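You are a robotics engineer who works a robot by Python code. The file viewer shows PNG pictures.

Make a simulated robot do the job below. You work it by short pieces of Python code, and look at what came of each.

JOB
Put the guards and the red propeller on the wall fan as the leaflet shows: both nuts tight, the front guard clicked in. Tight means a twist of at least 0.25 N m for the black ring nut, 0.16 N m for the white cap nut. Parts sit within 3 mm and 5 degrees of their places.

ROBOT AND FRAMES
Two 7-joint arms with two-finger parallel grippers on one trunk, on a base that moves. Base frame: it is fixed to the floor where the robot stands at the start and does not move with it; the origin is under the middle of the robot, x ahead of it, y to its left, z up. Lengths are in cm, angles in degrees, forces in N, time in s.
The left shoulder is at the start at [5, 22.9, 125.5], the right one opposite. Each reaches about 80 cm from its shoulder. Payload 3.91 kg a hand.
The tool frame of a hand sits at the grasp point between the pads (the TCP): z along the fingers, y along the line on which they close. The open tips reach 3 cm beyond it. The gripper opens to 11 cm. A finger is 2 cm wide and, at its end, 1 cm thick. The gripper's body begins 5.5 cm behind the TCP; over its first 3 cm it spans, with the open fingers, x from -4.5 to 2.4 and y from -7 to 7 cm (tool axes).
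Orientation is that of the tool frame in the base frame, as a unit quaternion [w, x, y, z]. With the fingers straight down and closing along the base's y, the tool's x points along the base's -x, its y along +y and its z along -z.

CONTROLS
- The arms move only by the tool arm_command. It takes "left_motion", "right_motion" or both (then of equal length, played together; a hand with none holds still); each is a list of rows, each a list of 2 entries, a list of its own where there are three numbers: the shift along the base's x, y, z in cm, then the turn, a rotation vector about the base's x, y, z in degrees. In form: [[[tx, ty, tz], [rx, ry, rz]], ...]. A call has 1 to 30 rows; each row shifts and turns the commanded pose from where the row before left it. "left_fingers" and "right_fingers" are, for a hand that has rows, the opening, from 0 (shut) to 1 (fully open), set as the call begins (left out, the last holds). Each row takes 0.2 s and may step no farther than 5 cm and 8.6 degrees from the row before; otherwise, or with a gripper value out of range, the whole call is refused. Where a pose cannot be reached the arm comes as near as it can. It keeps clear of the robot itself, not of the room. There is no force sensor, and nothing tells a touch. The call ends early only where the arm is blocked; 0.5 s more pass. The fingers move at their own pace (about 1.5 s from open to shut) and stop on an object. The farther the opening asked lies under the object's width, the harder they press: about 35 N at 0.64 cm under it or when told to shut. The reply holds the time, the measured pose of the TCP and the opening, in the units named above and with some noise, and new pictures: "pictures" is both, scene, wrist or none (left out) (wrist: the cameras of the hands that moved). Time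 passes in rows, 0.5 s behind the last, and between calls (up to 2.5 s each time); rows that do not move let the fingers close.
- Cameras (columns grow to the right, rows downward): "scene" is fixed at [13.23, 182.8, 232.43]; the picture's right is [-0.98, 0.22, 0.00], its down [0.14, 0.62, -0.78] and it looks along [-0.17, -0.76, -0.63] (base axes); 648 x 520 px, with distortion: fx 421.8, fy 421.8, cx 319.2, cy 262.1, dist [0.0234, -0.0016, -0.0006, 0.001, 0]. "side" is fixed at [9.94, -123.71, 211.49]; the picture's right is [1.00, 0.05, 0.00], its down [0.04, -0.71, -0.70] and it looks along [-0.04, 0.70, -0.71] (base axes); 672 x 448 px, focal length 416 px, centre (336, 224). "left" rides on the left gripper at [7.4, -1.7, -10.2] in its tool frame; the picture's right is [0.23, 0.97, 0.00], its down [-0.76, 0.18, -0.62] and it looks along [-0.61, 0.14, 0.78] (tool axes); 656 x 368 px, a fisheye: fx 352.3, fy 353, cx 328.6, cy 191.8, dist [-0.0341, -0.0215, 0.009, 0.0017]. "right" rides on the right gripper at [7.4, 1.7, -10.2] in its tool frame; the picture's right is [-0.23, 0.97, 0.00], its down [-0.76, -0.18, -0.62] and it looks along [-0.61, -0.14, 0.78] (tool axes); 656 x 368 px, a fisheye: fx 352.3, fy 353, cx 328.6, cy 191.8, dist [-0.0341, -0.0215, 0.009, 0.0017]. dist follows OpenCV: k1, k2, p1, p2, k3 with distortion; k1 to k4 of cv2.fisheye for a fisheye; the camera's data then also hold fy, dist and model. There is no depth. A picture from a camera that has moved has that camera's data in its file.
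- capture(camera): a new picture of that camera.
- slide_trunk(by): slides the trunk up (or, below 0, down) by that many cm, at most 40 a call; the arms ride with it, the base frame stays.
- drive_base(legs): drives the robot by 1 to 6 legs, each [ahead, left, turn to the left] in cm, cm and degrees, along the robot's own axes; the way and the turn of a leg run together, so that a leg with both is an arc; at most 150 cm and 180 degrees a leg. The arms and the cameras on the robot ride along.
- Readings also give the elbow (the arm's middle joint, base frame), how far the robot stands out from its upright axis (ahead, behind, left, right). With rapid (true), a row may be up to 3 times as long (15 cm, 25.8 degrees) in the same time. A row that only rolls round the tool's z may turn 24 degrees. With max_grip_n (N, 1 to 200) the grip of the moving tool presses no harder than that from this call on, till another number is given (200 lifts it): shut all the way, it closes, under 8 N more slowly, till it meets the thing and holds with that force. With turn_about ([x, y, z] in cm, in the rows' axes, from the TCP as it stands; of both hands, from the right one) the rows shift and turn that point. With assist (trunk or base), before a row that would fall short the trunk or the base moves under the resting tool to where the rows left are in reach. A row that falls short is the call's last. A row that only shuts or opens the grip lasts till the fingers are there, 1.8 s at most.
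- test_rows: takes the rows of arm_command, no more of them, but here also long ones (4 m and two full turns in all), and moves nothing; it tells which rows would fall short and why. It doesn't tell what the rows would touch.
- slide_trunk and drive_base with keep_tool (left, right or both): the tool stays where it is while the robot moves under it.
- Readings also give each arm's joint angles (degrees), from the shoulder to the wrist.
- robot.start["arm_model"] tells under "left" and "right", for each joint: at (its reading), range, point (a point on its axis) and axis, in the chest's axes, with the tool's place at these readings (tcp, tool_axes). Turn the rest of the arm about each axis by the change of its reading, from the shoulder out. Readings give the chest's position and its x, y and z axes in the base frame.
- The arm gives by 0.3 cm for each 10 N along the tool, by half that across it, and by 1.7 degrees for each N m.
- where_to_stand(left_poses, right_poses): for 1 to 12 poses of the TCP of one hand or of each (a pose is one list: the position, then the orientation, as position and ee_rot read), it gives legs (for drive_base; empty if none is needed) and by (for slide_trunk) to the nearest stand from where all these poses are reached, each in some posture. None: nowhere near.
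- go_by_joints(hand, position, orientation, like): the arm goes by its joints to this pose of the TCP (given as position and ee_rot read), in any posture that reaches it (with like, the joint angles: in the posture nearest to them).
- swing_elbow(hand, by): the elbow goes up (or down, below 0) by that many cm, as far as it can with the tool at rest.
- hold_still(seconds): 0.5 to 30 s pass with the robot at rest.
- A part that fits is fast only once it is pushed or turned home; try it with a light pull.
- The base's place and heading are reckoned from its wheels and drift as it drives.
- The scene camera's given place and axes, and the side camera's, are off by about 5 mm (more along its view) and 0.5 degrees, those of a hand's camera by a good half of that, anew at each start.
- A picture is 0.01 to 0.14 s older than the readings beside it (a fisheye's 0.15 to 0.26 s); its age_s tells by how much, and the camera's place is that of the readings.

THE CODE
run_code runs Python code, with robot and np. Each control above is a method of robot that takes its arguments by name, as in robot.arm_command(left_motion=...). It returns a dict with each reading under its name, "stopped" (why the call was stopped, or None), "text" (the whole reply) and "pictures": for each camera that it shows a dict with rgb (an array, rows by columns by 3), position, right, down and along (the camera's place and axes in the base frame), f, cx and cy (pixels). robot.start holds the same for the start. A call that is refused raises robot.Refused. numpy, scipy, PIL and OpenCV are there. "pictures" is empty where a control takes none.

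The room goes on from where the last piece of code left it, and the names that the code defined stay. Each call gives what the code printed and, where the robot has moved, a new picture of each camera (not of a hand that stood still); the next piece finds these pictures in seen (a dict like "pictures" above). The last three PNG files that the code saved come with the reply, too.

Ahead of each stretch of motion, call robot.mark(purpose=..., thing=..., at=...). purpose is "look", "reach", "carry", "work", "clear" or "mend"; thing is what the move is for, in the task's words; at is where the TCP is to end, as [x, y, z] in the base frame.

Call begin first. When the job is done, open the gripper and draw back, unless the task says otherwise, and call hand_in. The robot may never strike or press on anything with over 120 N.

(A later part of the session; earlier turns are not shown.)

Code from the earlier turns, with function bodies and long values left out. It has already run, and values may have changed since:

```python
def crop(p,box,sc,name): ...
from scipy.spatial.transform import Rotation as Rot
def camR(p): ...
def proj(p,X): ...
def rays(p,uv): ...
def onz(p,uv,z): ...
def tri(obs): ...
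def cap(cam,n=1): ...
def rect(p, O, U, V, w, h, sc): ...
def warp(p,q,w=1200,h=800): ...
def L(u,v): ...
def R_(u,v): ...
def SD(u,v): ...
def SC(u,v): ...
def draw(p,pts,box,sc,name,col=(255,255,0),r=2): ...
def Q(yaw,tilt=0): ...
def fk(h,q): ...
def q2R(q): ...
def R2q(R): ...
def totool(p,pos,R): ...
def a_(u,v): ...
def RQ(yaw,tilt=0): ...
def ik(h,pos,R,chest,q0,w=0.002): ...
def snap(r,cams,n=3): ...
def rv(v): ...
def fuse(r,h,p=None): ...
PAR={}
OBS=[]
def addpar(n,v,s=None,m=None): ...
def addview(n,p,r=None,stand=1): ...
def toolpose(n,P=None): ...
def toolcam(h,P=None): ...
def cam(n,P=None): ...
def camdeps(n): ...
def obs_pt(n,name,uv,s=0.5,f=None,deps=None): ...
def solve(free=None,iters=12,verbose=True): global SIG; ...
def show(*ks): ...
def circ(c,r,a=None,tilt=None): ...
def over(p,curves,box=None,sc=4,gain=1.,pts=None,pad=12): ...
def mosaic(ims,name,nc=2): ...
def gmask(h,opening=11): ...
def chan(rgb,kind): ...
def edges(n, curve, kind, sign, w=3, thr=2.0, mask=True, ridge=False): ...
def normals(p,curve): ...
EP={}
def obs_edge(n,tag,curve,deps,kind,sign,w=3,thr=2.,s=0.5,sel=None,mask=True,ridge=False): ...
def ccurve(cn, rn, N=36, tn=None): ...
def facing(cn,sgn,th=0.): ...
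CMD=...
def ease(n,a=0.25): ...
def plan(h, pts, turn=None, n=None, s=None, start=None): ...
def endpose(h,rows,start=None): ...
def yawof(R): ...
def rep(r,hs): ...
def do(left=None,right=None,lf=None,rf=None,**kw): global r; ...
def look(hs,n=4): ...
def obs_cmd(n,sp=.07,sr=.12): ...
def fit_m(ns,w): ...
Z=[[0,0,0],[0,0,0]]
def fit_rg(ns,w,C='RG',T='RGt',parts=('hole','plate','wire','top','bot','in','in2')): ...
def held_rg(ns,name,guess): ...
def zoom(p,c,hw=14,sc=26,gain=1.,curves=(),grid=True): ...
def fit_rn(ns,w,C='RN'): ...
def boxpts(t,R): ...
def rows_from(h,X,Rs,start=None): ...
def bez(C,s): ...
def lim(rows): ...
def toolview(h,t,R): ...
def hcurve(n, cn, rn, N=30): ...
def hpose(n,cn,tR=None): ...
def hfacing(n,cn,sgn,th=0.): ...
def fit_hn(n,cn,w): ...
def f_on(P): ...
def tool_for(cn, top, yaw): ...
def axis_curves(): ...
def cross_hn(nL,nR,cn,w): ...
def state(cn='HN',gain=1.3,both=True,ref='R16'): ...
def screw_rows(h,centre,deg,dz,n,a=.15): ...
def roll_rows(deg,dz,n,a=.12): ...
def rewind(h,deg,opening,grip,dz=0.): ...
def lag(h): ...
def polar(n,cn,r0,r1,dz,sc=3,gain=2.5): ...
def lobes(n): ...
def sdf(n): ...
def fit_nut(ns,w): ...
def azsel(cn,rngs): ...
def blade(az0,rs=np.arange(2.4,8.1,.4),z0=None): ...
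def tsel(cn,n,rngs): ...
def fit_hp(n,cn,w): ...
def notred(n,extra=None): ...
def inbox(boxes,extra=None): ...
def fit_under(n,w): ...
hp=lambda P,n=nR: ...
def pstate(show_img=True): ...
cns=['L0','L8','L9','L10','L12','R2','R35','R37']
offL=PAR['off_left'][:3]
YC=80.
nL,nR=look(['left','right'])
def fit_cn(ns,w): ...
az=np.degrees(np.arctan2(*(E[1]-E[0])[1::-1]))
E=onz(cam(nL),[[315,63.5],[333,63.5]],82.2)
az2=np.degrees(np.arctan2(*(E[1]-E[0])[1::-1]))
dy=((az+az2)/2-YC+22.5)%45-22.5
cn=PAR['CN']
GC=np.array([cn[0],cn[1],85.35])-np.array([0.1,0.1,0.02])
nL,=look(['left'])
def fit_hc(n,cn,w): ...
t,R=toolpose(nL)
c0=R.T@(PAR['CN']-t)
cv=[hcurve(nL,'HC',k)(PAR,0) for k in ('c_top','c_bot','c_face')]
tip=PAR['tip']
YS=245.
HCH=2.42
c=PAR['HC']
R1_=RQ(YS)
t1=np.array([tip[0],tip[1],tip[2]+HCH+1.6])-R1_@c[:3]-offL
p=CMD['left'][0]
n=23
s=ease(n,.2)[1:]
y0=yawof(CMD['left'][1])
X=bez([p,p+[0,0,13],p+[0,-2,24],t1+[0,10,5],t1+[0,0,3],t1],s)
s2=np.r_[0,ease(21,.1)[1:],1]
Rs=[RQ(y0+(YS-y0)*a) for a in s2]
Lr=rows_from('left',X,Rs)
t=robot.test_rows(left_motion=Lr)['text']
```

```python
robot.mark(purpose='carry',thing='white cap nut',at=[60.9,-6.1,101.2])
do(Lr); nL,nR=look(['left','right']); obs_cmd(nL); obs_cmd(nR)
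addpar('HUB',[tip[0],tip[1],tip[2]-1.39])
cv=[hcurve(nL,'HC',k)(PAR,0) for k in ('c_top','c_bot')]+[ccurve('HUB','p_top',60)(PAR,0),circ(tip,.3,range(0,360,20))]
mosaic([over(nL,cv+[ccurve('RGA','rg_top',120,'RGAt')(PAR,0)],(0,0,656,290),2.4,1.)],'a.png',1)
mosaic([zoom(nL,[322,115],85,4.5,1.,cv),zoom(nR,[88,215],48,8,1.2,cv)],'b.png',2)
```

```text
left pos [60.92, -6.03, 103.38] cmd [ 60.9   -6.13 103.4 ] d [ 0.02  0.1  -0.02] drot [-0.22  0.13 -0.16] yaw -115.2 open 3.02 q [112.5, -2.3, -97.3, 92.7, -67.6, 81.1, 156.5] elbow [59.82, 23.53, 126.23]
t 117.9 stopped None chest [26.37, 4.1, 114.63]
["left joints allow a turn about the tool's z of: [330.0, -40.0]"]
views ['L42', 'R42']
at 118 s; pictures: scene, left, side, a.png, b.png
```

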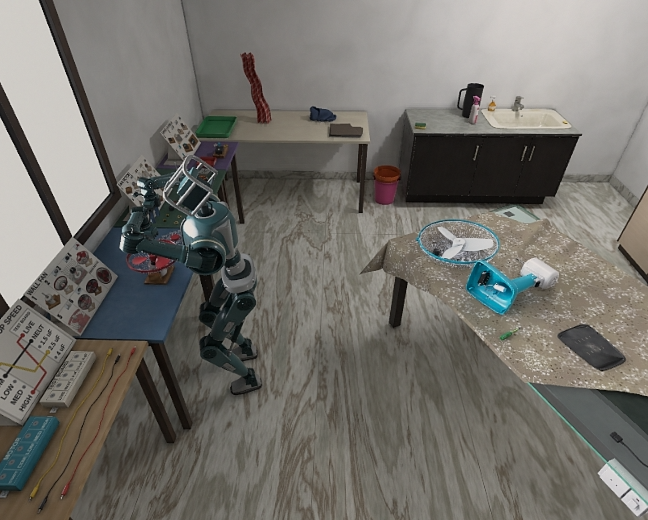

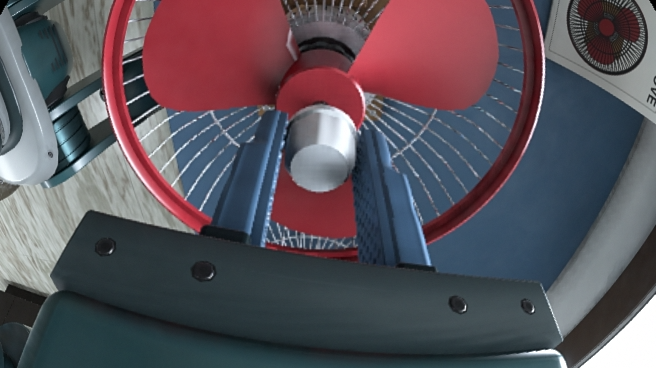

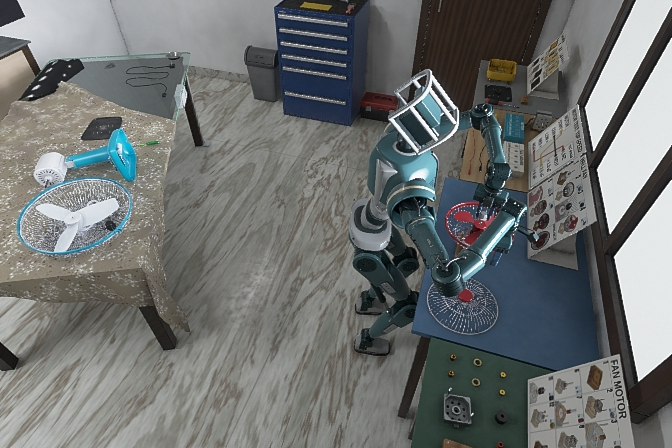

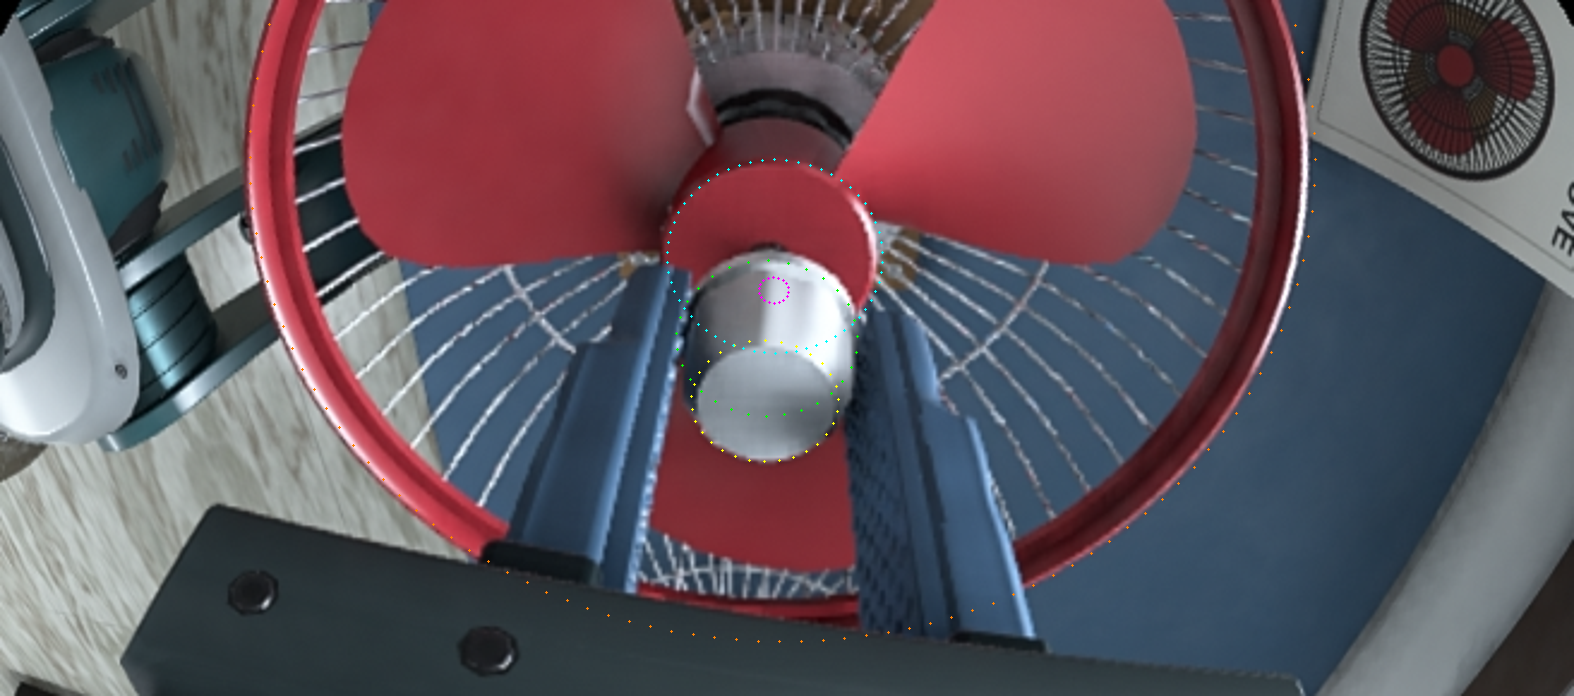

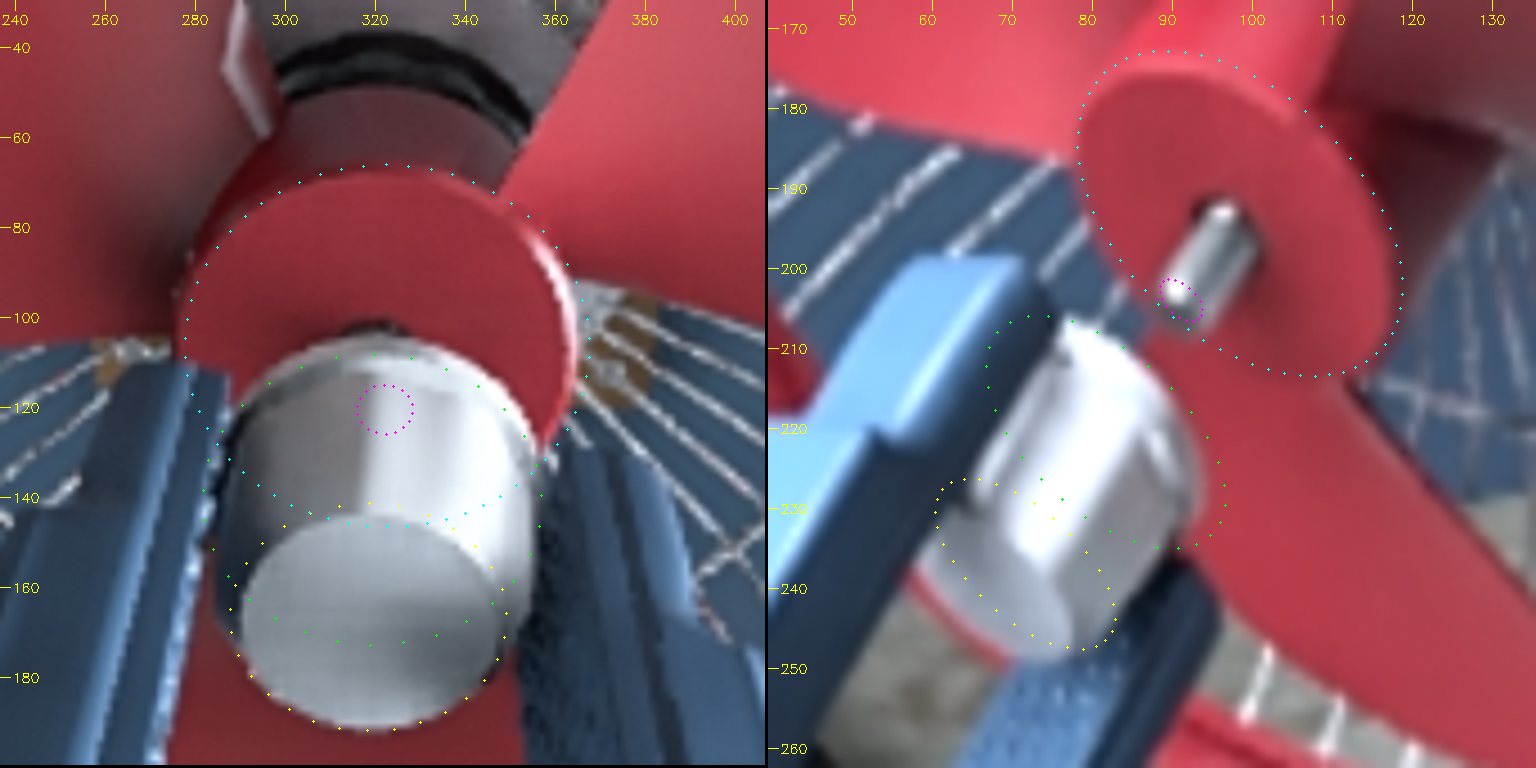

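```python
OBS[:]=[b for b in OBS if not (b['tag'][0]=='L41' and b['tag'][1].startswith('hc'))]
OBS.append(dict(tag=('axis','HUB'),deps=['HUB','tip'],fun=lambda P:(P['HUB'][:2]-P['tip'][:2])/.025,s=.025,c=100))
addpar('hub_face',[2.24,0],[.2,.001]); addpar('hub_edge',[2.34,-.08],[.05,.05])
addpar('HC',PAR['HC'],[.4,.3,.3,2,2]); addpar('cf',[1.12,0],[.2,.001]); addpar('cb',[1.58,-2.4],[.1,.15])
def notbox(boxes,extra=None):
    f=inbox(boxes)
    return lambda p,X:(~f(p,X))&(extra(p,X) if extra else True)
def fit_capscene(nL,nR,w,cn='HC',hub=True):
    if hub: obs_edge(nL,'hub_face',ccurve('HUB','hub_face',48),['HUB','hub_face'],'red',-1,w,s=.6,sel=facing('HUB',1,.25),thr=3)
    obs_edge(nL,'rg_top',ccurve('RGA','rg_top',72,'RGAt'),['RGA','RGAt','rg_top'],'red',-1,w,thr=8,s=.8)
    obs_edge(nL,'rg_in',ccurve('RGA','rg_in',72,'RGAt'),['RGA','RGAt','rg_in'],'red',1,w,thr=8,s=.5,sel=facing('RGA',-1,.05))
    obs_edge(nL,'n_bot',ccurve('NUT','rn_bot',48),['NUT','rn_bot'],'lum',1,w,sel=notred(nL,facing('NUT',1,.05)),s=.4,thr=8)
    obs_edge(nL,'rg_wire',ccurve('RGA','rg_wire',72,'RGAt'),['RGA','RGAt','rg_wire'],'R',1,w,sel=notred(nL),ridge=True,thr=8)
    if nR:
        obs_edge(nR,'rg_bot',ccurve('RGA','rg_bot',72,'RGAt'),['RGA','RGAt','rg_bot'],'red',-1,w,sel=inbox([(0,0,240,165)],facing('RGA',1,.1)),thr=5)
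        obs_edge(nR,'rg_in2',ccurve('RGA','rg_in2',72,'RGAt'),['RGA','RGAt','rg_in2'],'red',1,w,sel=inbox([(0,0,240,165)],facing('RGA',1,.1)),thr=5,s=.8)
def fit_cap(nL,nR,w,cn='HC'):
    obs_edge(nL,'hc_far',hcurve(nL,cn,'cf',36),[cn,'cf'],'G',-1,w,s=.4,sel=hfacing(nL,cn,-1,.25),mask=False,thr=5)
    obs_edge(nL,'hc_bot',hcurve(nL,cn,'cb',36),[cn,'cb'],'G',-1,w,s=.4,sel=hfacing(nL,cn,1,.3),mask=False,thr=5)
    if nR:
        dp=[cn]+camdeps(nL)
        obs_edge(nR,'hc_far',hcurve(nL,cn,'cf',36),dp+['cf'],'G',-1,w,s=.5,sel=hfacing(nL,cn,-1,.6),thr=8)
        obs_edge(nR,'hc_bot',hcurve(nL,cn,'cb',48),dp+['cb'],'G',-1,w,s=.5,sel=hfacing(nL,cn,1,.45),thr=8)
hc=lambda P,n=nL:toolpose(n,P)[0]+toolpose(n,P)[1]@P['HC'][:3]
obs_pt(nR,'tip',[90.8,205],.6)
obs_pt(nL,'hc_near',[319.3,143.7],.5,f=lambda P,n=nL:hcurve(n,'HC','cf',1)(P,0,0-3)[0],deps=['HC','cf'])
OBS.pop()
for w in (4,2.5,2):
    fit_capscene(nL,nR,w); fit_cap(nL,nR,w)
    obs_edge(nL,'hc_near',hcurve(nL,'HC','cf',36),['HC','cf'],'G',1,2.5,s=.4,sel=inbox([(322,135,350,160)],hfacing(nL,'HC',1,.1)),mask=False,thr=5)
    obs_edge(nL,'hc_near2',hcurve(nL,'HC','cf',36),['HC','cf'],'G',-1,2.5,s=.4,sel=inbox([(285,135,314,175)]),mask=False,thr=5)
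    obs_edge(nR,'hub_face',ccurve('HUB','hub_face',48),['HUB','hub_face'],'R',1,w,s=.5,sel=inbox([(78,165,108,185)],facing('HUB',1,.2)),thr=3)
    solve(verbose=(w==2))
show('HC','cf','cb','HUB','hub_face','tip','he_left','v_'+nL,'v_'+nR); top,ax=hpose(nL,'HC'); bot=top+PAR['cb'][1]*ax
print(top,np.degrees(ax[:2]),'bottom',bot,'minus tip',bot-PAR['tip'],toolpose(nL)[0]-CMD['left'][0])
def capimg(nL,nR,cn='HC'):
    cv=[hcurve(nL,cn,k)(PAR,0) for k in ('cf','cb')]+[ccurve('HUB','hub_face',60)(PAR,0),circ(PAR['tip'],.3,range(0,360,20))]
    mosaic([zoom(nL,[322,135],70,5.5,1.,cv),zoom(nR,[88,210],48,8,1.1,cv)],'b.png',2)
capimg(nL,nR)
```

```text
big ('R1', 'gd') 1.16
  big ('R21', 'h_hole') 1.05
  big ('R34', 'hp_top') 0.92
HC [-0.04 -0.03  0.9  -0.38  0.37] +- [0.03 0.01 0.09 0.48 0.7 ]
cf [1.1 0. ] +- [0.01 0.  ]
cb [ 1.55 -2.46] +- [0.03 0.04]
HUB [60.81 -6.26 97.19] +- [0.03 0.03 0.12]
hub_face [2.53 0.  ] +- [0.05 0.  ]
tip [60.82 -6.28 98.19] +- [0.01 0.01 0.09]
he_left [ 0.05  0.24  0.18 -0.12 -0.01 -0.29] +- [0.02 0.01 0.09 0.03 0.04 0.04]
v_L42 [ 0.15 -0.01 -0.01  0.05 -0.12  0.04] +- [0.02 0.02 0.02 0.06 0.05 0.06]
v_R42 [ 0.08 -0.04  0.   -0.02 -0.01 -0.01] +- [0.03 0.03 0.04 0.06 0.06 0.06]
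[ 60.98  -6.07 102.56] [-0.52  0.  ] bottom [ 61.    -6.07 100.1 ] minus tip [0.18 0.2  1.91] [0.12 0.08 0.06]
at 118 s; pictures: b.png
```

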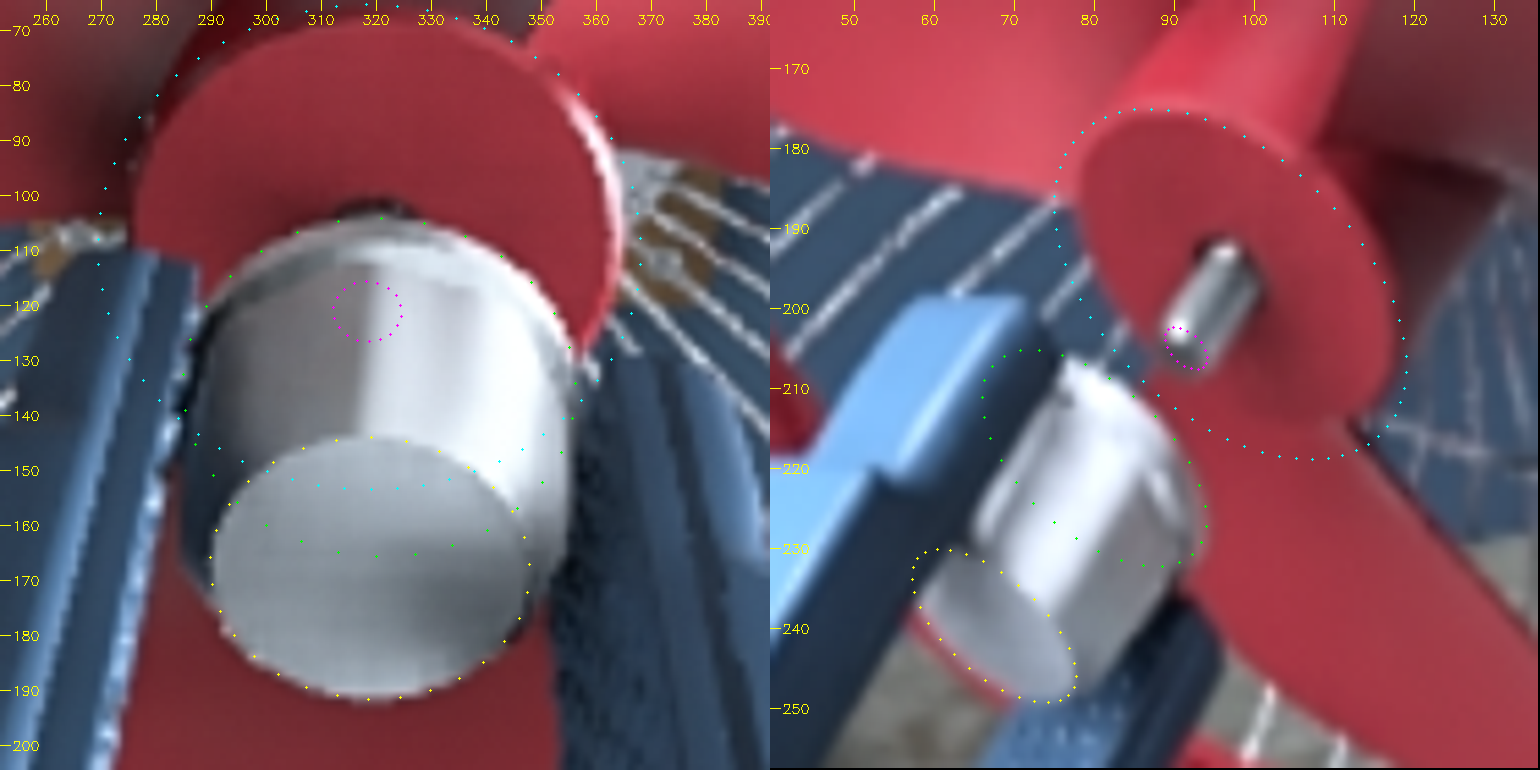

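```python
OBS[:]=[b for b in OBS if b['tag'][1]!='hub_face' and b['tag']!=(nL,'rg_top')]
addpar('HUB',[PAR['tip'][0],PAR['tip'][1],PAR['tip'][2]-1.39]); addpar('hub_face',[2.24,0],[.04,.001])
def f_on2(P):
    t,R=toolpose('L41',P); return np.array([((t+R@P['HC'][:3])[2]+P['cb'][1]-P['RN'][2]-P['rn_hb'][1])/.04])
OBS.append(dict(tag=('L41','on table'),deps=['v_L41','HC','RN','cb','rn_hb'],fun=f_on2,s=.04,c=100))
def fit_capscene(nL,nR,w):
    obs_edge(nL,'rg_in',ccurve('RGA','rg_in',72,'RGAt'),['RGA','RGAt','rg_in'],'red',1,w,thr=8,s=.5,sel=facing('RGA',-1,.05))
    obs_edge(nL,'n_bot',ccurve('NUT','rn_bot',48),['NUT','rn_bot'],'lum',1,w,sel=notred(nL,facing('NUT',1,.05)),s=.4,thr=8)
    obs_edge(nL,'rg_wire',ccurve('RGA','rg_wire',72,'RGAt'),['RGA','RGAt','rg_wire'],'R',1,w,sel=notred(nL),ridge=True,thr=8)
    if nR:
        obs_edge(nR,'rg_bot',ccurve('RGA','rg_bot',72,'RGAt'),['RGA','RGAt','rg_bot'],'red',-1,w,sel=inbox([(0,0,240,165)],facing('RGA',1,.1)),thr=5)
        obs_edge(nR,'rg_in2',ccurve('RGA','rg_in2',72,'RGAt'),['RGA','RGAt','rg_in2'],'red',1,w,sel=inbox([(0,0,240,165)],facing('RGA',1,.1)),thr=5,s=.8)
obs_pt(nR,'HUB',[96.6,195.5],.6)
for w in (3,2):
    fit_capscene(nL,nR,w); fit_cap(nL,nR,2)
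    obs_edge(nL,'hub_e',ccurve('HUB','hub_edge',72),['HUB','hub_edge'],'G',1,w,s=.6,sel=inbox([(270,100,280,112),(358,95,370,125)]),thr=8,mask=False)
    obs_edge(nL,'hub_face',ccurve('HUB','hub_face',48),['HUB','hub_face'],'R',-1,w,s=.6,sel=inbox([(280,60,325,90)]),thr=4)
    obs_edge(nR,'hub_face',ccurve('HUB','hub_face',48),['HUB','hub_face'],'R',1,w,s=.5,sel=inbox([(80,165,106,185)],facing('HUB',1,.2)),thr=3)
    solve(verbose=(w==2))
show('HC','cf','cb','HUB','hub_face','tip','he_left','v_'+nL,'v_'+nR); top,ax=hpose(nL,'HC'); bot=top+PAR['cb'][1]*ax
print(top,np.degrees(ax[:2]),'bottom',bot,'minus tip',bot-PAR['tip'],toolpose(nL)[0]-CMD['left'][0])
capimg(nL,nR)
mosaic([over(nL,[ccurve('RGA',k,120,'RGAt')(PAR,0) for k in ('rg_top','rg_in','rg_wire')]+[ccurve('NUT','rn_bot',48)(PAR,0),circ(PAR['HUB']-[0,0,3.35],2.34,range(0,360,5))],(60,0,600,260),2.9,1.,pts=np.vstack([EP[(nL,k)] for k in ('rg_in','n_bot','rg_wire')]))],'a.png',1)
```

```text
big ('R1', 'gd') 1.16
  big ('R21', 'h_hole') 1.04
  big ('R34', 'hp_top') 0.92
HC [-0.05 -0.03  0.92 -0.4   0.54] +- [0.03 0.01 0.09 0.48 0.69]
cf [1.1 0. ] +- [0.01 0.  ]
cb [ 1.54 -2.49] +- [0.03 0.04]
HUB [60.82 -6.25 96.91] +- [0.02 0.02 0.1 ]
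hub_face [ 2.27 -0.  ] +- [0.02 0.  ]
tip [60.82 -6.28 98.19] +- [0.01 0.01 0.09]
he_left [ 0.05  0.24  0.19 -0.12 -0.02 -0.29] +- [0.02 0.01 0.09 0.03 0.04 0.04]
v_L42 [ 0.16 -0.01  0.    0.04 -0.11  0.04] +- [0.02 0.02 0.02 0.06 0.05 0.06]
v_R42 [ 0.06 -0.05 -0.01 -0.03  0.   -0.  ] +- [0.03 0.03 0.04 0.06 0.06 0.06]
[ 60.98  -6.09 102.55] [-0.6  -0.13] bottom [ 61.01  -6.08 100.06] minus tip [0.18 0.2  1.87] [0.13 0.08 0.07]
at 118 s; pictures: b.png, a.png
```

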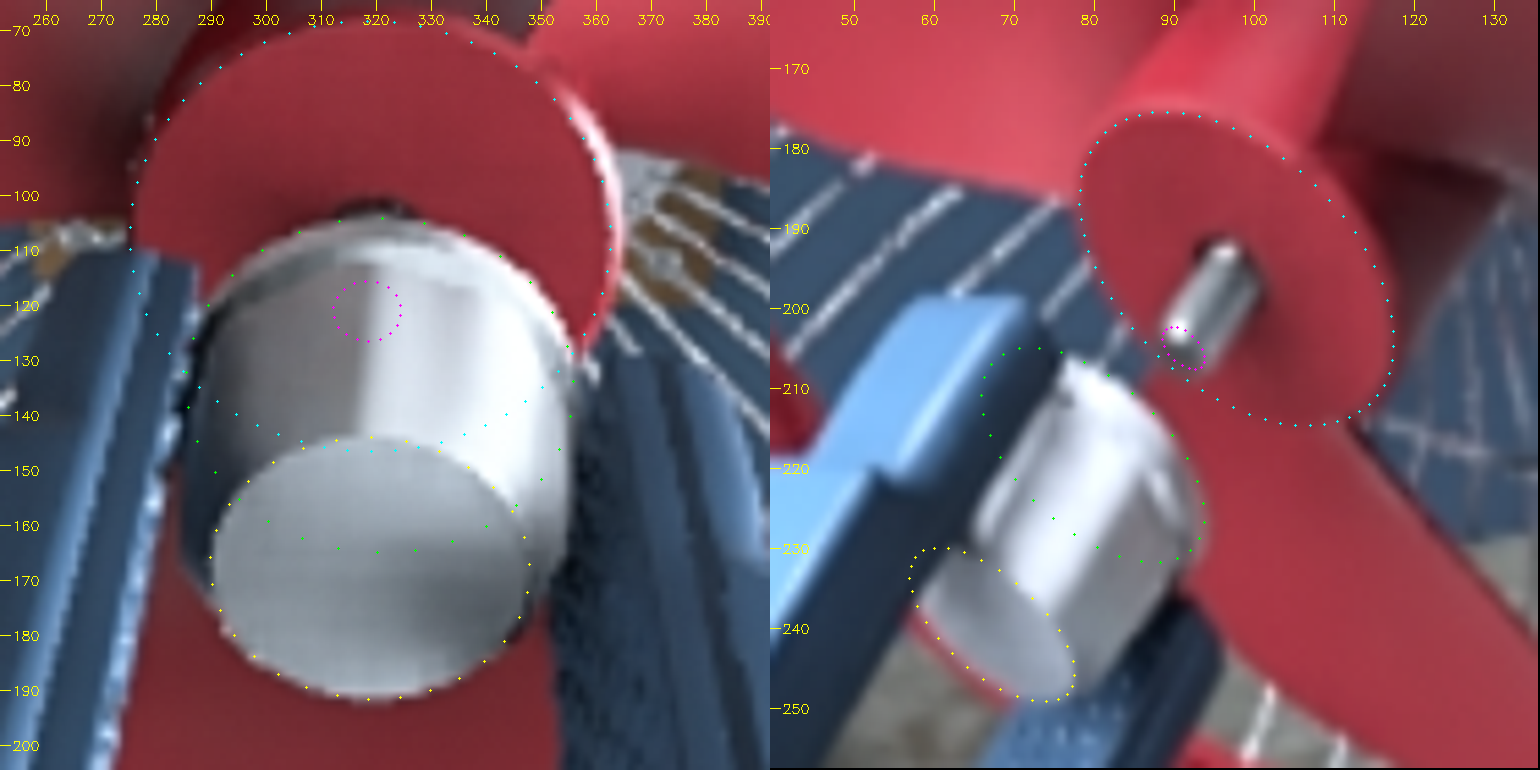

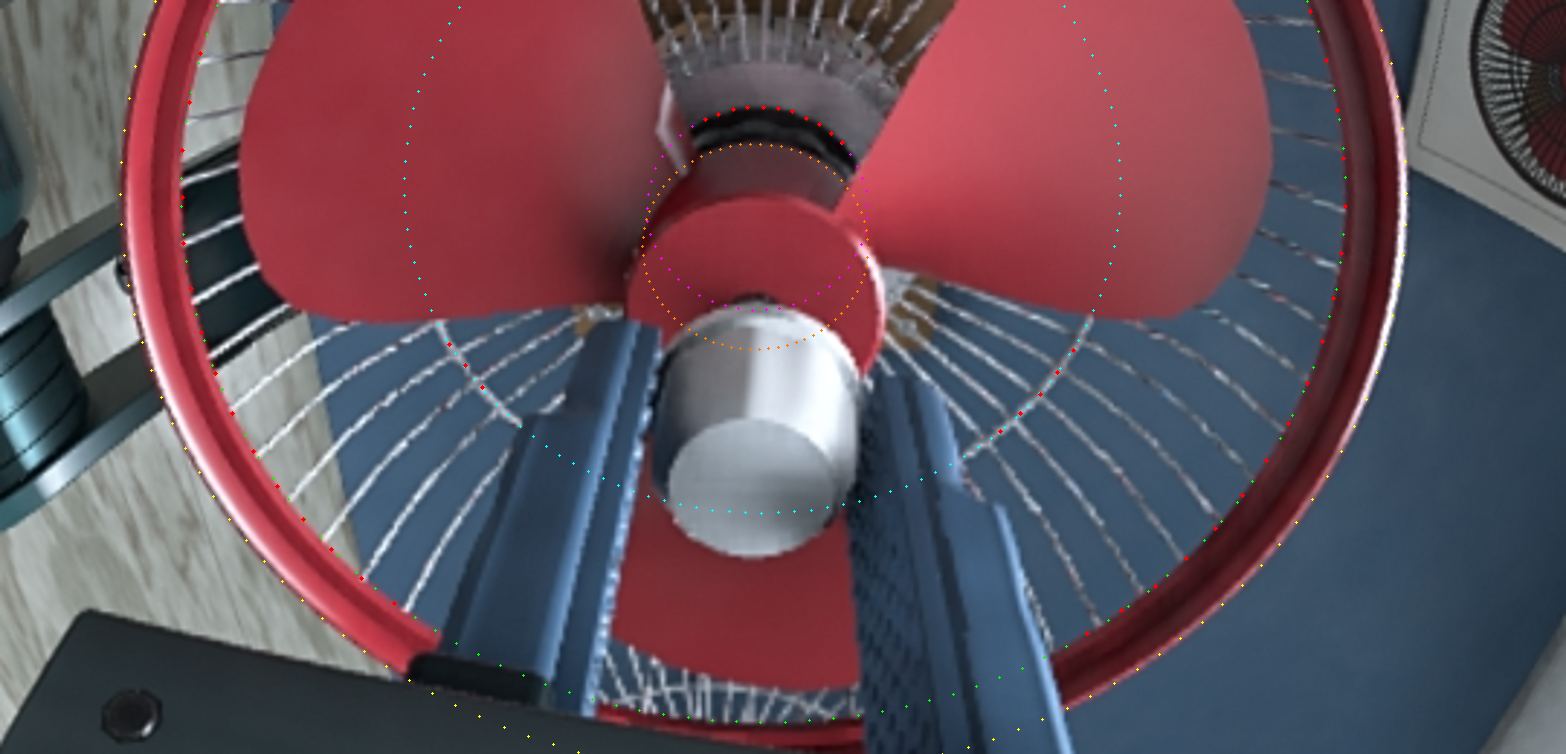

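```python
def cstate(cn='HC',refit=False):
    nL,nR=look(['left','right'])
    for w in (5,3,2):
        fit_capscene(nL,nR,w); solve(['v_'+nL,'v_'+nR],verbose=(w==2))
    top,ax=hpose(nL,cn); t,R=toolpose(nL); bot=top+PAR['cb'][1]*ax
    print('bottom',bot,'minus tip',bot-PAR['tip'],'above hub %.2f'%(bot[2]-PAR['HUB'][2]),'tilt',np.degrees(ax[:2]),'sig',SIG['v_'+nL][:3])
    print('tool-cmd',t-CMD['left'][0],np.degrees(Rot.from_matrix(R@CMD['left'][1].T).as_rotvec()))
    capimg(nL,nR,cn); return nL,nR,bot
d=PAR['tip']+[0,0,.3]-bot; d[:2]*=.9; p=CMD['left'][0]
do(plan('left',[p+d*[1,1,.3],p+d],None,4)); nL,nR,bot=cstate()
```

```text
left pos [60.84, -6.25, 101.99] cmd [ 60.74  -6.31 101.83] d [0.1  0.06 0.16] drot [-0.16  0.04 -0.16] yaw -115.2 open 3.02 q [111.4, -2.9, -98.6, 93.3, -68.8, 79.6, 157.2] elbow [60.12, 23.35, 125.5]
t 119.2 stopped None chest [26.37, 4.1, 114.63]
["left joints allow a turn about the tool's z of: [330.0, -40.0]"]
views ['L43', 'R43']
bottom [60.82 -6.28 98.49] minus tip [-0.  -0.   0.3] above hub 1.58 tilt [-0.56 -0.13] sig [0.02 0.02 0.01]
tool-cmd [0.11 0.06 0.07] [-0.18  0.03 -0.16]
at 119 s; pictures: scene, left, side, b.png
```

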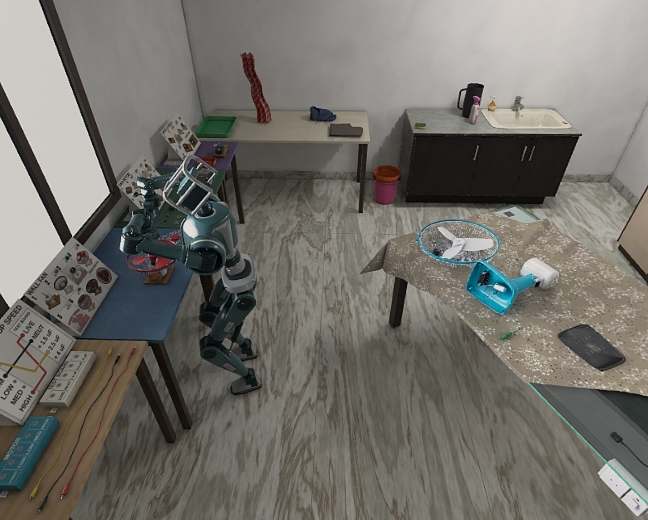

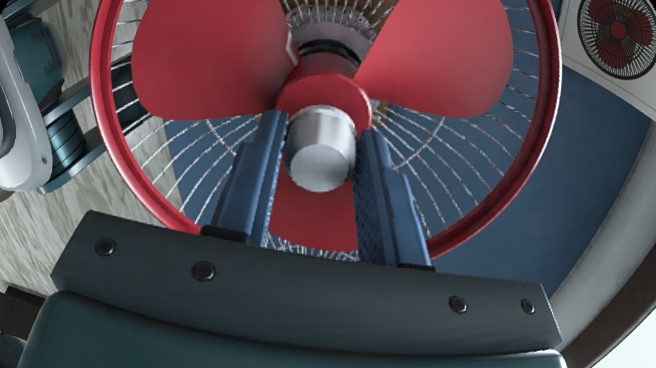

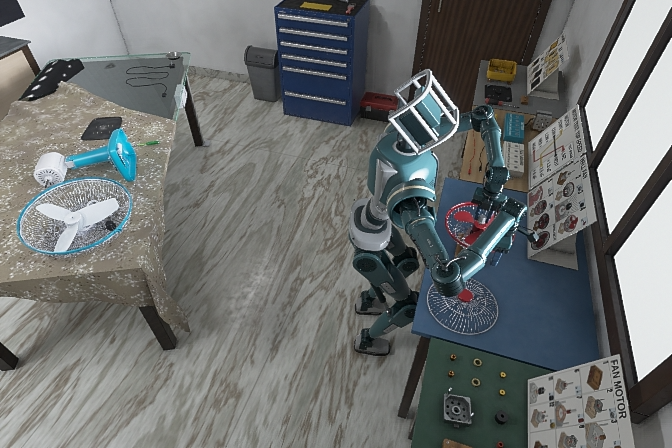

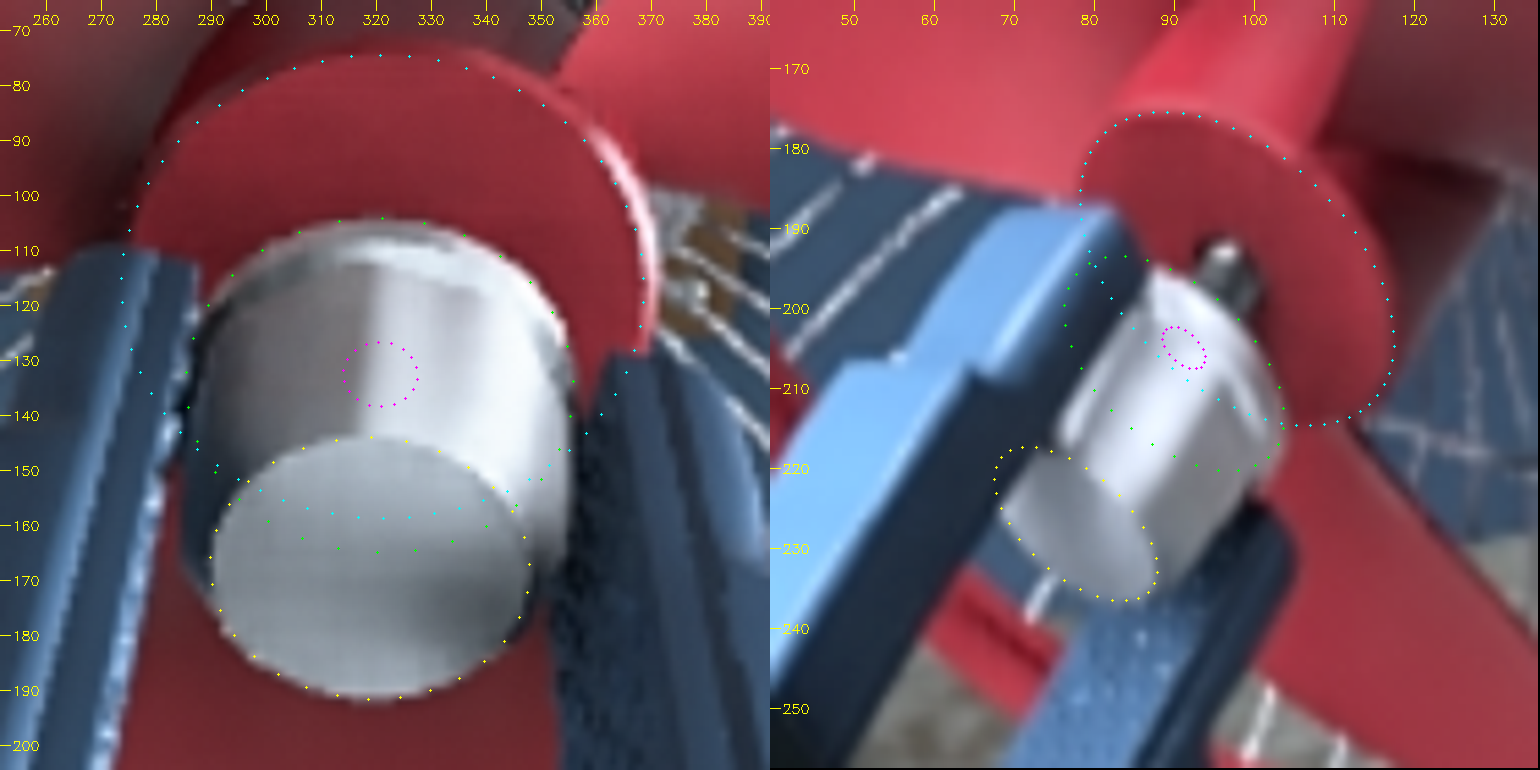

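```python
p=CMD['left'][0]
do(plan('left',[p+[0,0,-1.05]],None,4)); nL,nR,bot=cstate()
```

```text
left pos [60.73, -6.34, 100.79] cmd [ 60.74  -6.31 100.78] d [-0.01 -0.03  0.01] drot [-0.16  0.04 -0.16] yaw -115.2 open 3.02 q [110.5, -3.1, -99.5, 93.7, -69.8, 78.5, 157.6] elbow [60.13, 23.59, 125.29]
t 120.3 stopped None chest [26.37, 4.11, 114.63]
["left joints allow a turn about the tool's z of: [330.0, -40.0]"]
views ['L44', 'R44']
bottom [60.78 -6.28 97.63] minus tip [-0.04 -0.   -0.55] above hub 0.73 tilt [-0.63 -0.2 ] sig [0.02 0.01 0.01]
tool-cmd [0.07 0.05 0.26] [-0.12 -0.05 -0.15]
at 120 s; pictures: scene, left, side, b.png
```

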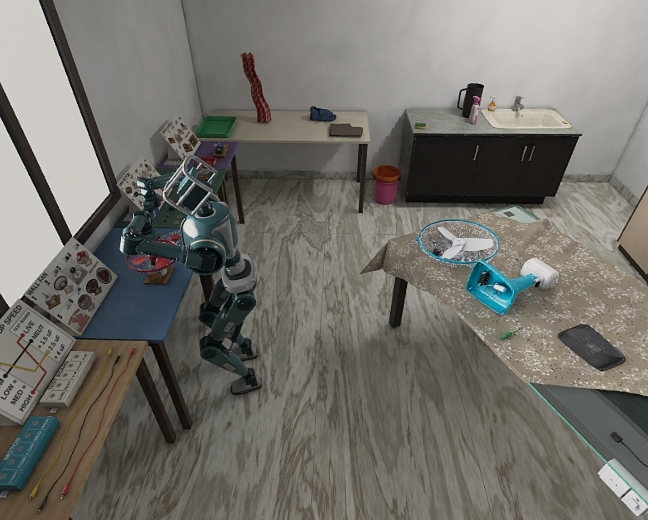

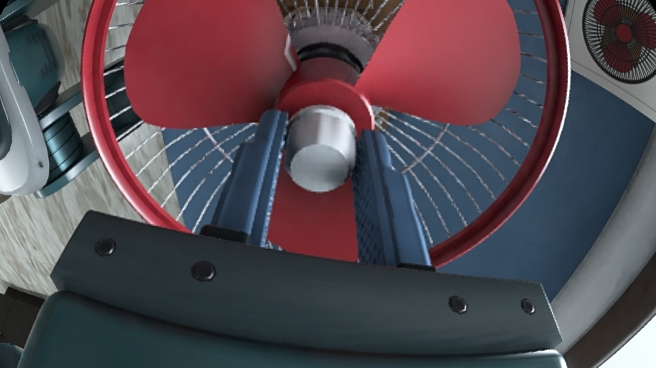

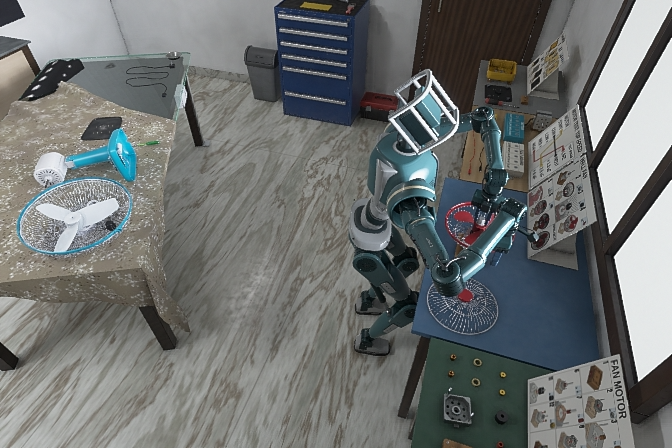

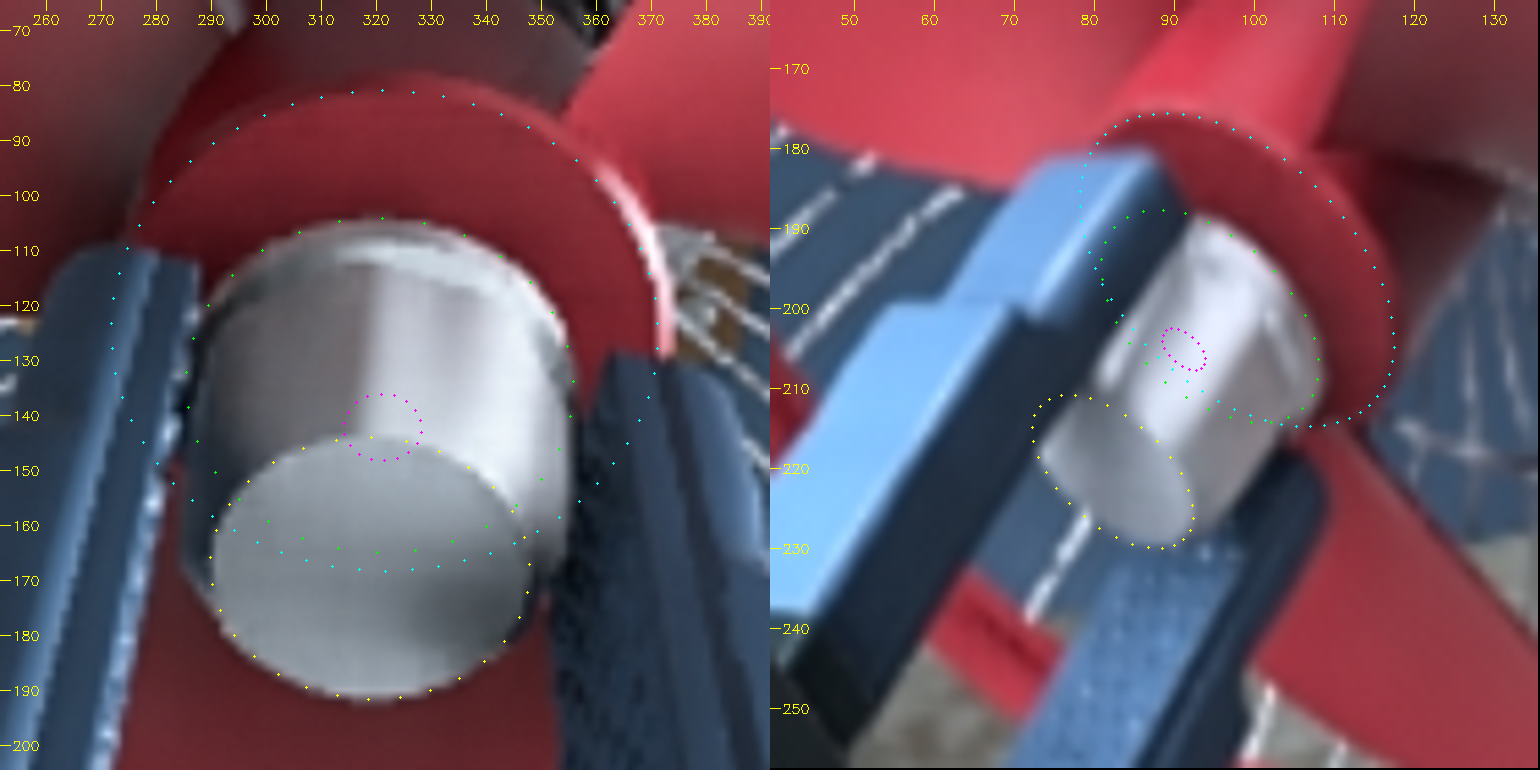

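```python
robot.mark(purpose='work',thing='white cap nut',at=[60.8,-6.3,100.3])
Lr=roll_rows(320,-0.2,20); t=robot.test_rows(left_motion=Lr)['text']; print(t,lim(Lr))
if t.startswith('every'):
    do(Lr,rapid=True); nL,nR,bot=cstate()
```

```text
every row is in reach (np.float64(0.01), np.float64(17.94))
left pos [60.7, -6.25, 100.72] cmd [ 60.74  -6.31 100.58] d [-0.04  0.06  0.14] drot [ 0.14  0.18 -0.21] yaw -75.2 open 2.99 q [94.1, -2.7, -84.6, 93.5, -85.4, 95.0, -158.9] elbow [62.08, 23.69, 116.95]
t 124.6 stopped None chest [26.36, 4.14, 114.64]
["left joints allow a turn about the tool's z of: [10.0, -360.0]"]
views ['L45', 'R45']
bottom [60.8  -6.24 97.27] minus tip [-0.02  0.04 -0.92] above hub 0.36 tilt [-0.16 -0.76] sig [0.02 0.02 0.01]
tool-cmd [0.08 0.09 0.1 ] [ 0.14  0.08 -0.25]
at 125 s; pictures: scene, left, side, b.png
```

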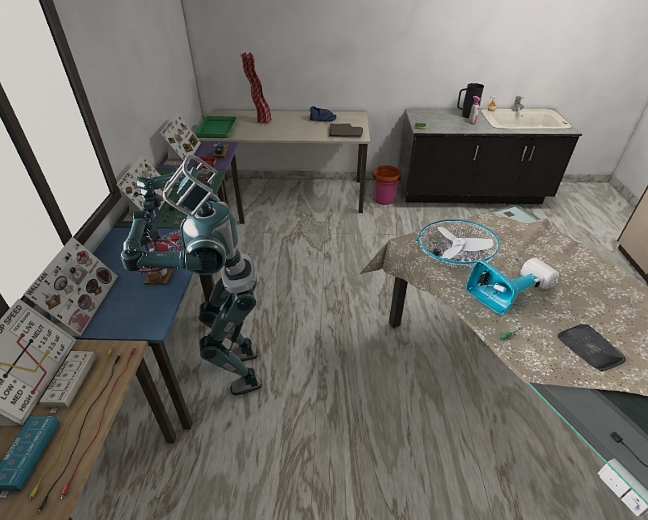

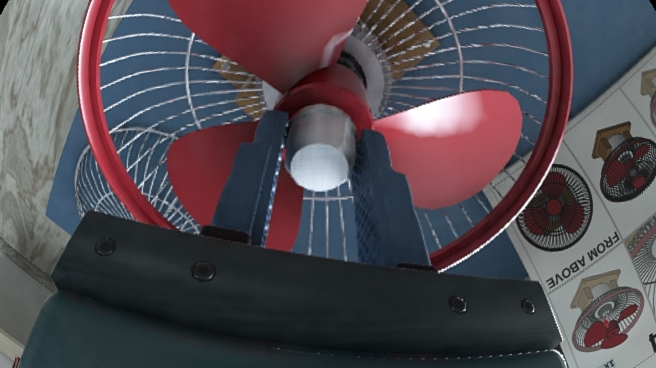

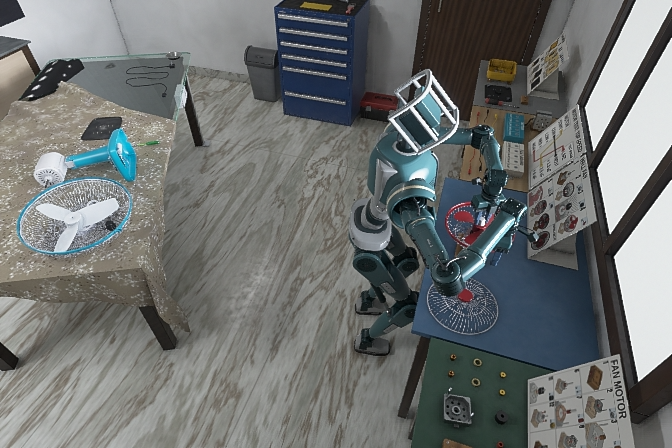

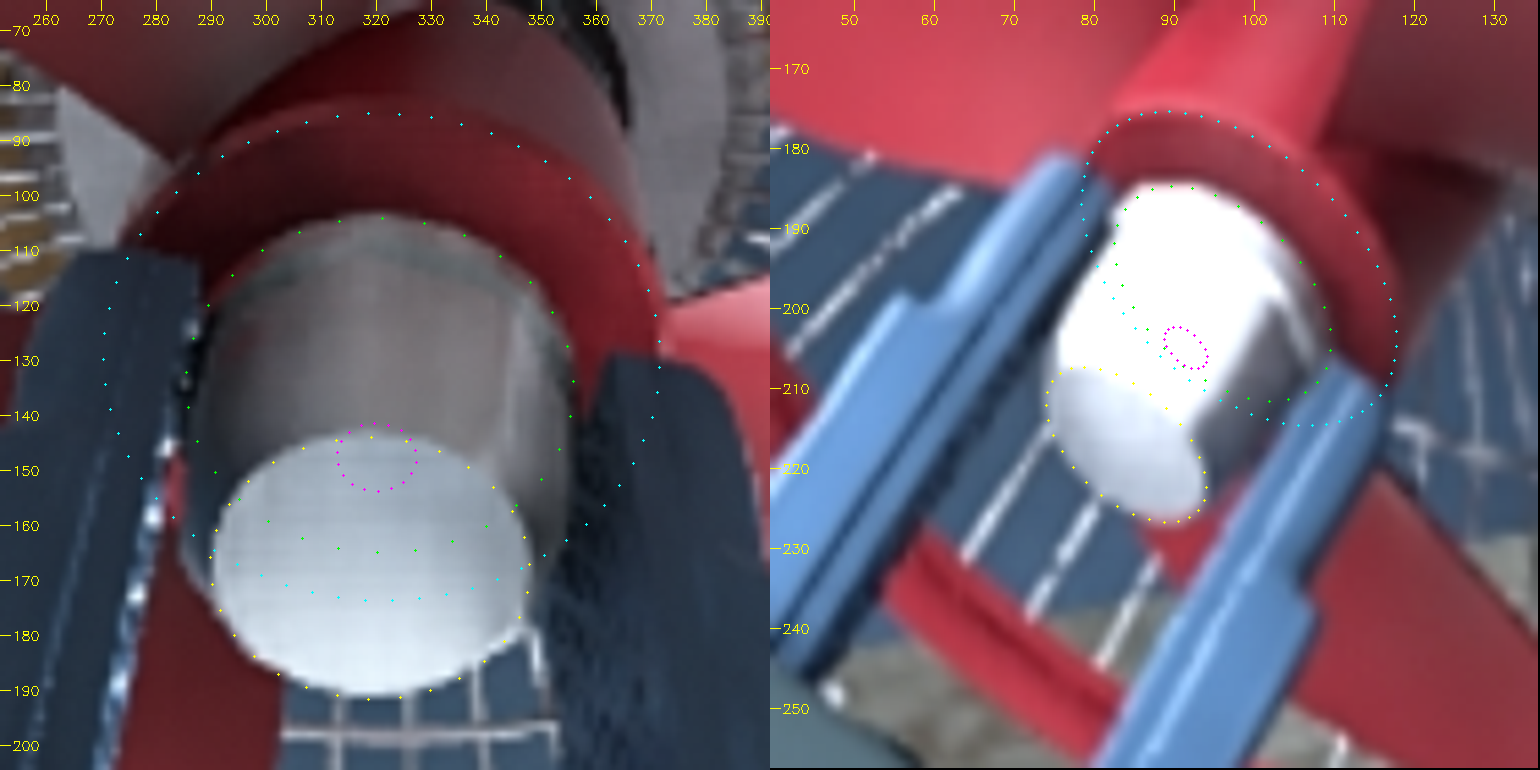

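```python
ims=[robot.capture(camera=c) for c in ['scene','side','left','right']]
def rgbof(x,c):
    return x['pictures'][c]['rgb'] if 'pictures' in x else x['rgb']
mosaic([rgbof(x,c) for x,c in zip(ims,['scene','side','left','right'])],'a.png',2)
```

```text
at 125 s; pictures: a.png
```

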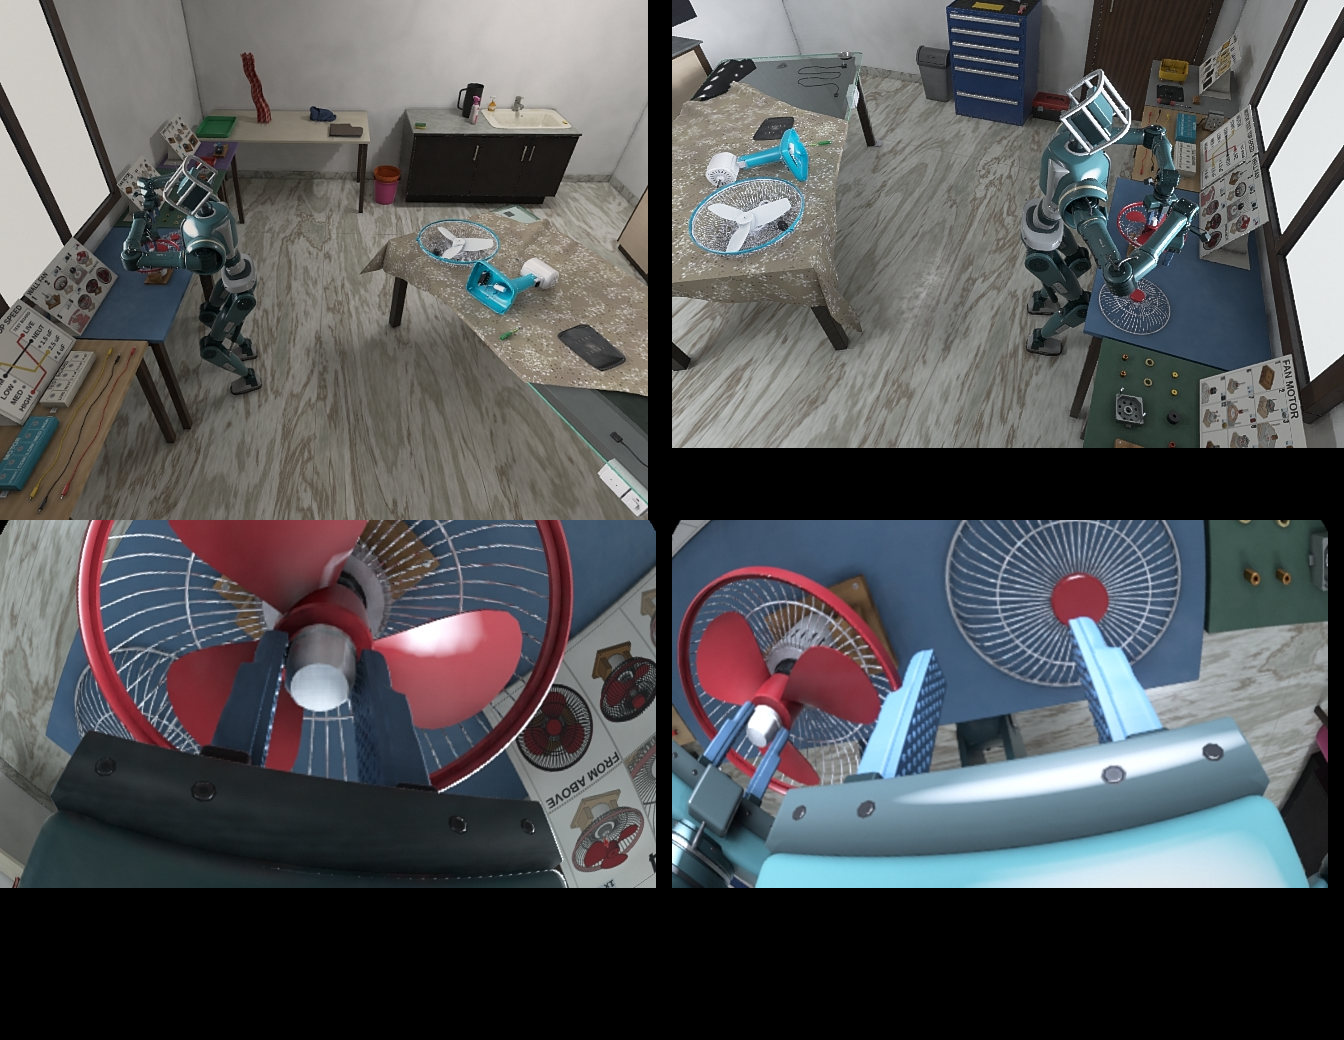

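```python
robot.mark(purpose='work',thing='white cap nut',at=[60.74,-6.31,100.35])
rewind('left',320,4.4,13)
print('lag',lag('left'))
nL,nR,bot=cstate()
```

```text
left pos [60.7, -6.27, 100.67] cmd [ 60.74  -6.31 100.58] d [-0.04  0.04  0.09] drot [ 0.06 -0.1   0.09] yaw -114.9 open 4.43 q [110.5, -3.3, -99.8, 93.7, -70.1, 78.5, 158.1] elbow [60.31, 23.17, 125.01]
t 128.8 stopped None chest [26.4, 4.04, 114.46]
["left joints allow a turn about the tool's z of: [330.0, -40.0]"]
left pos [60.68, -6.26, 100.66] cmd [ 60.74  -6.31 100.58] d [-0.06  0.05  0.08] drot [ 0.12 -0.19  0.25] yaw -114.7 open 3.05 q [110.5, -3.3, -99.8, 93.7, -70.0, 78.5, 158.2] elbow [60.31, 23.17, 125.01]
t 130.5 stopped None chest [26.4, 4.04, 114.46]
["left joints allow a turn about the tool's z of: [330.0, -40.0]"]
lag 0.24989155019103518
views ['L46', 'R46']
bottom [60.83 -6.22 97.16] minus tip [ 0.01  0.06 -1.03] above hub 0.25 tilt [-0.9  -0.52] sig [0.02 0.01 0.01]
tool-cmd [ 0.1   0.1  -0.02] [ 0.19 -0.31  0.22]
at 130 s; pictures: scene, left, side, b.png
```

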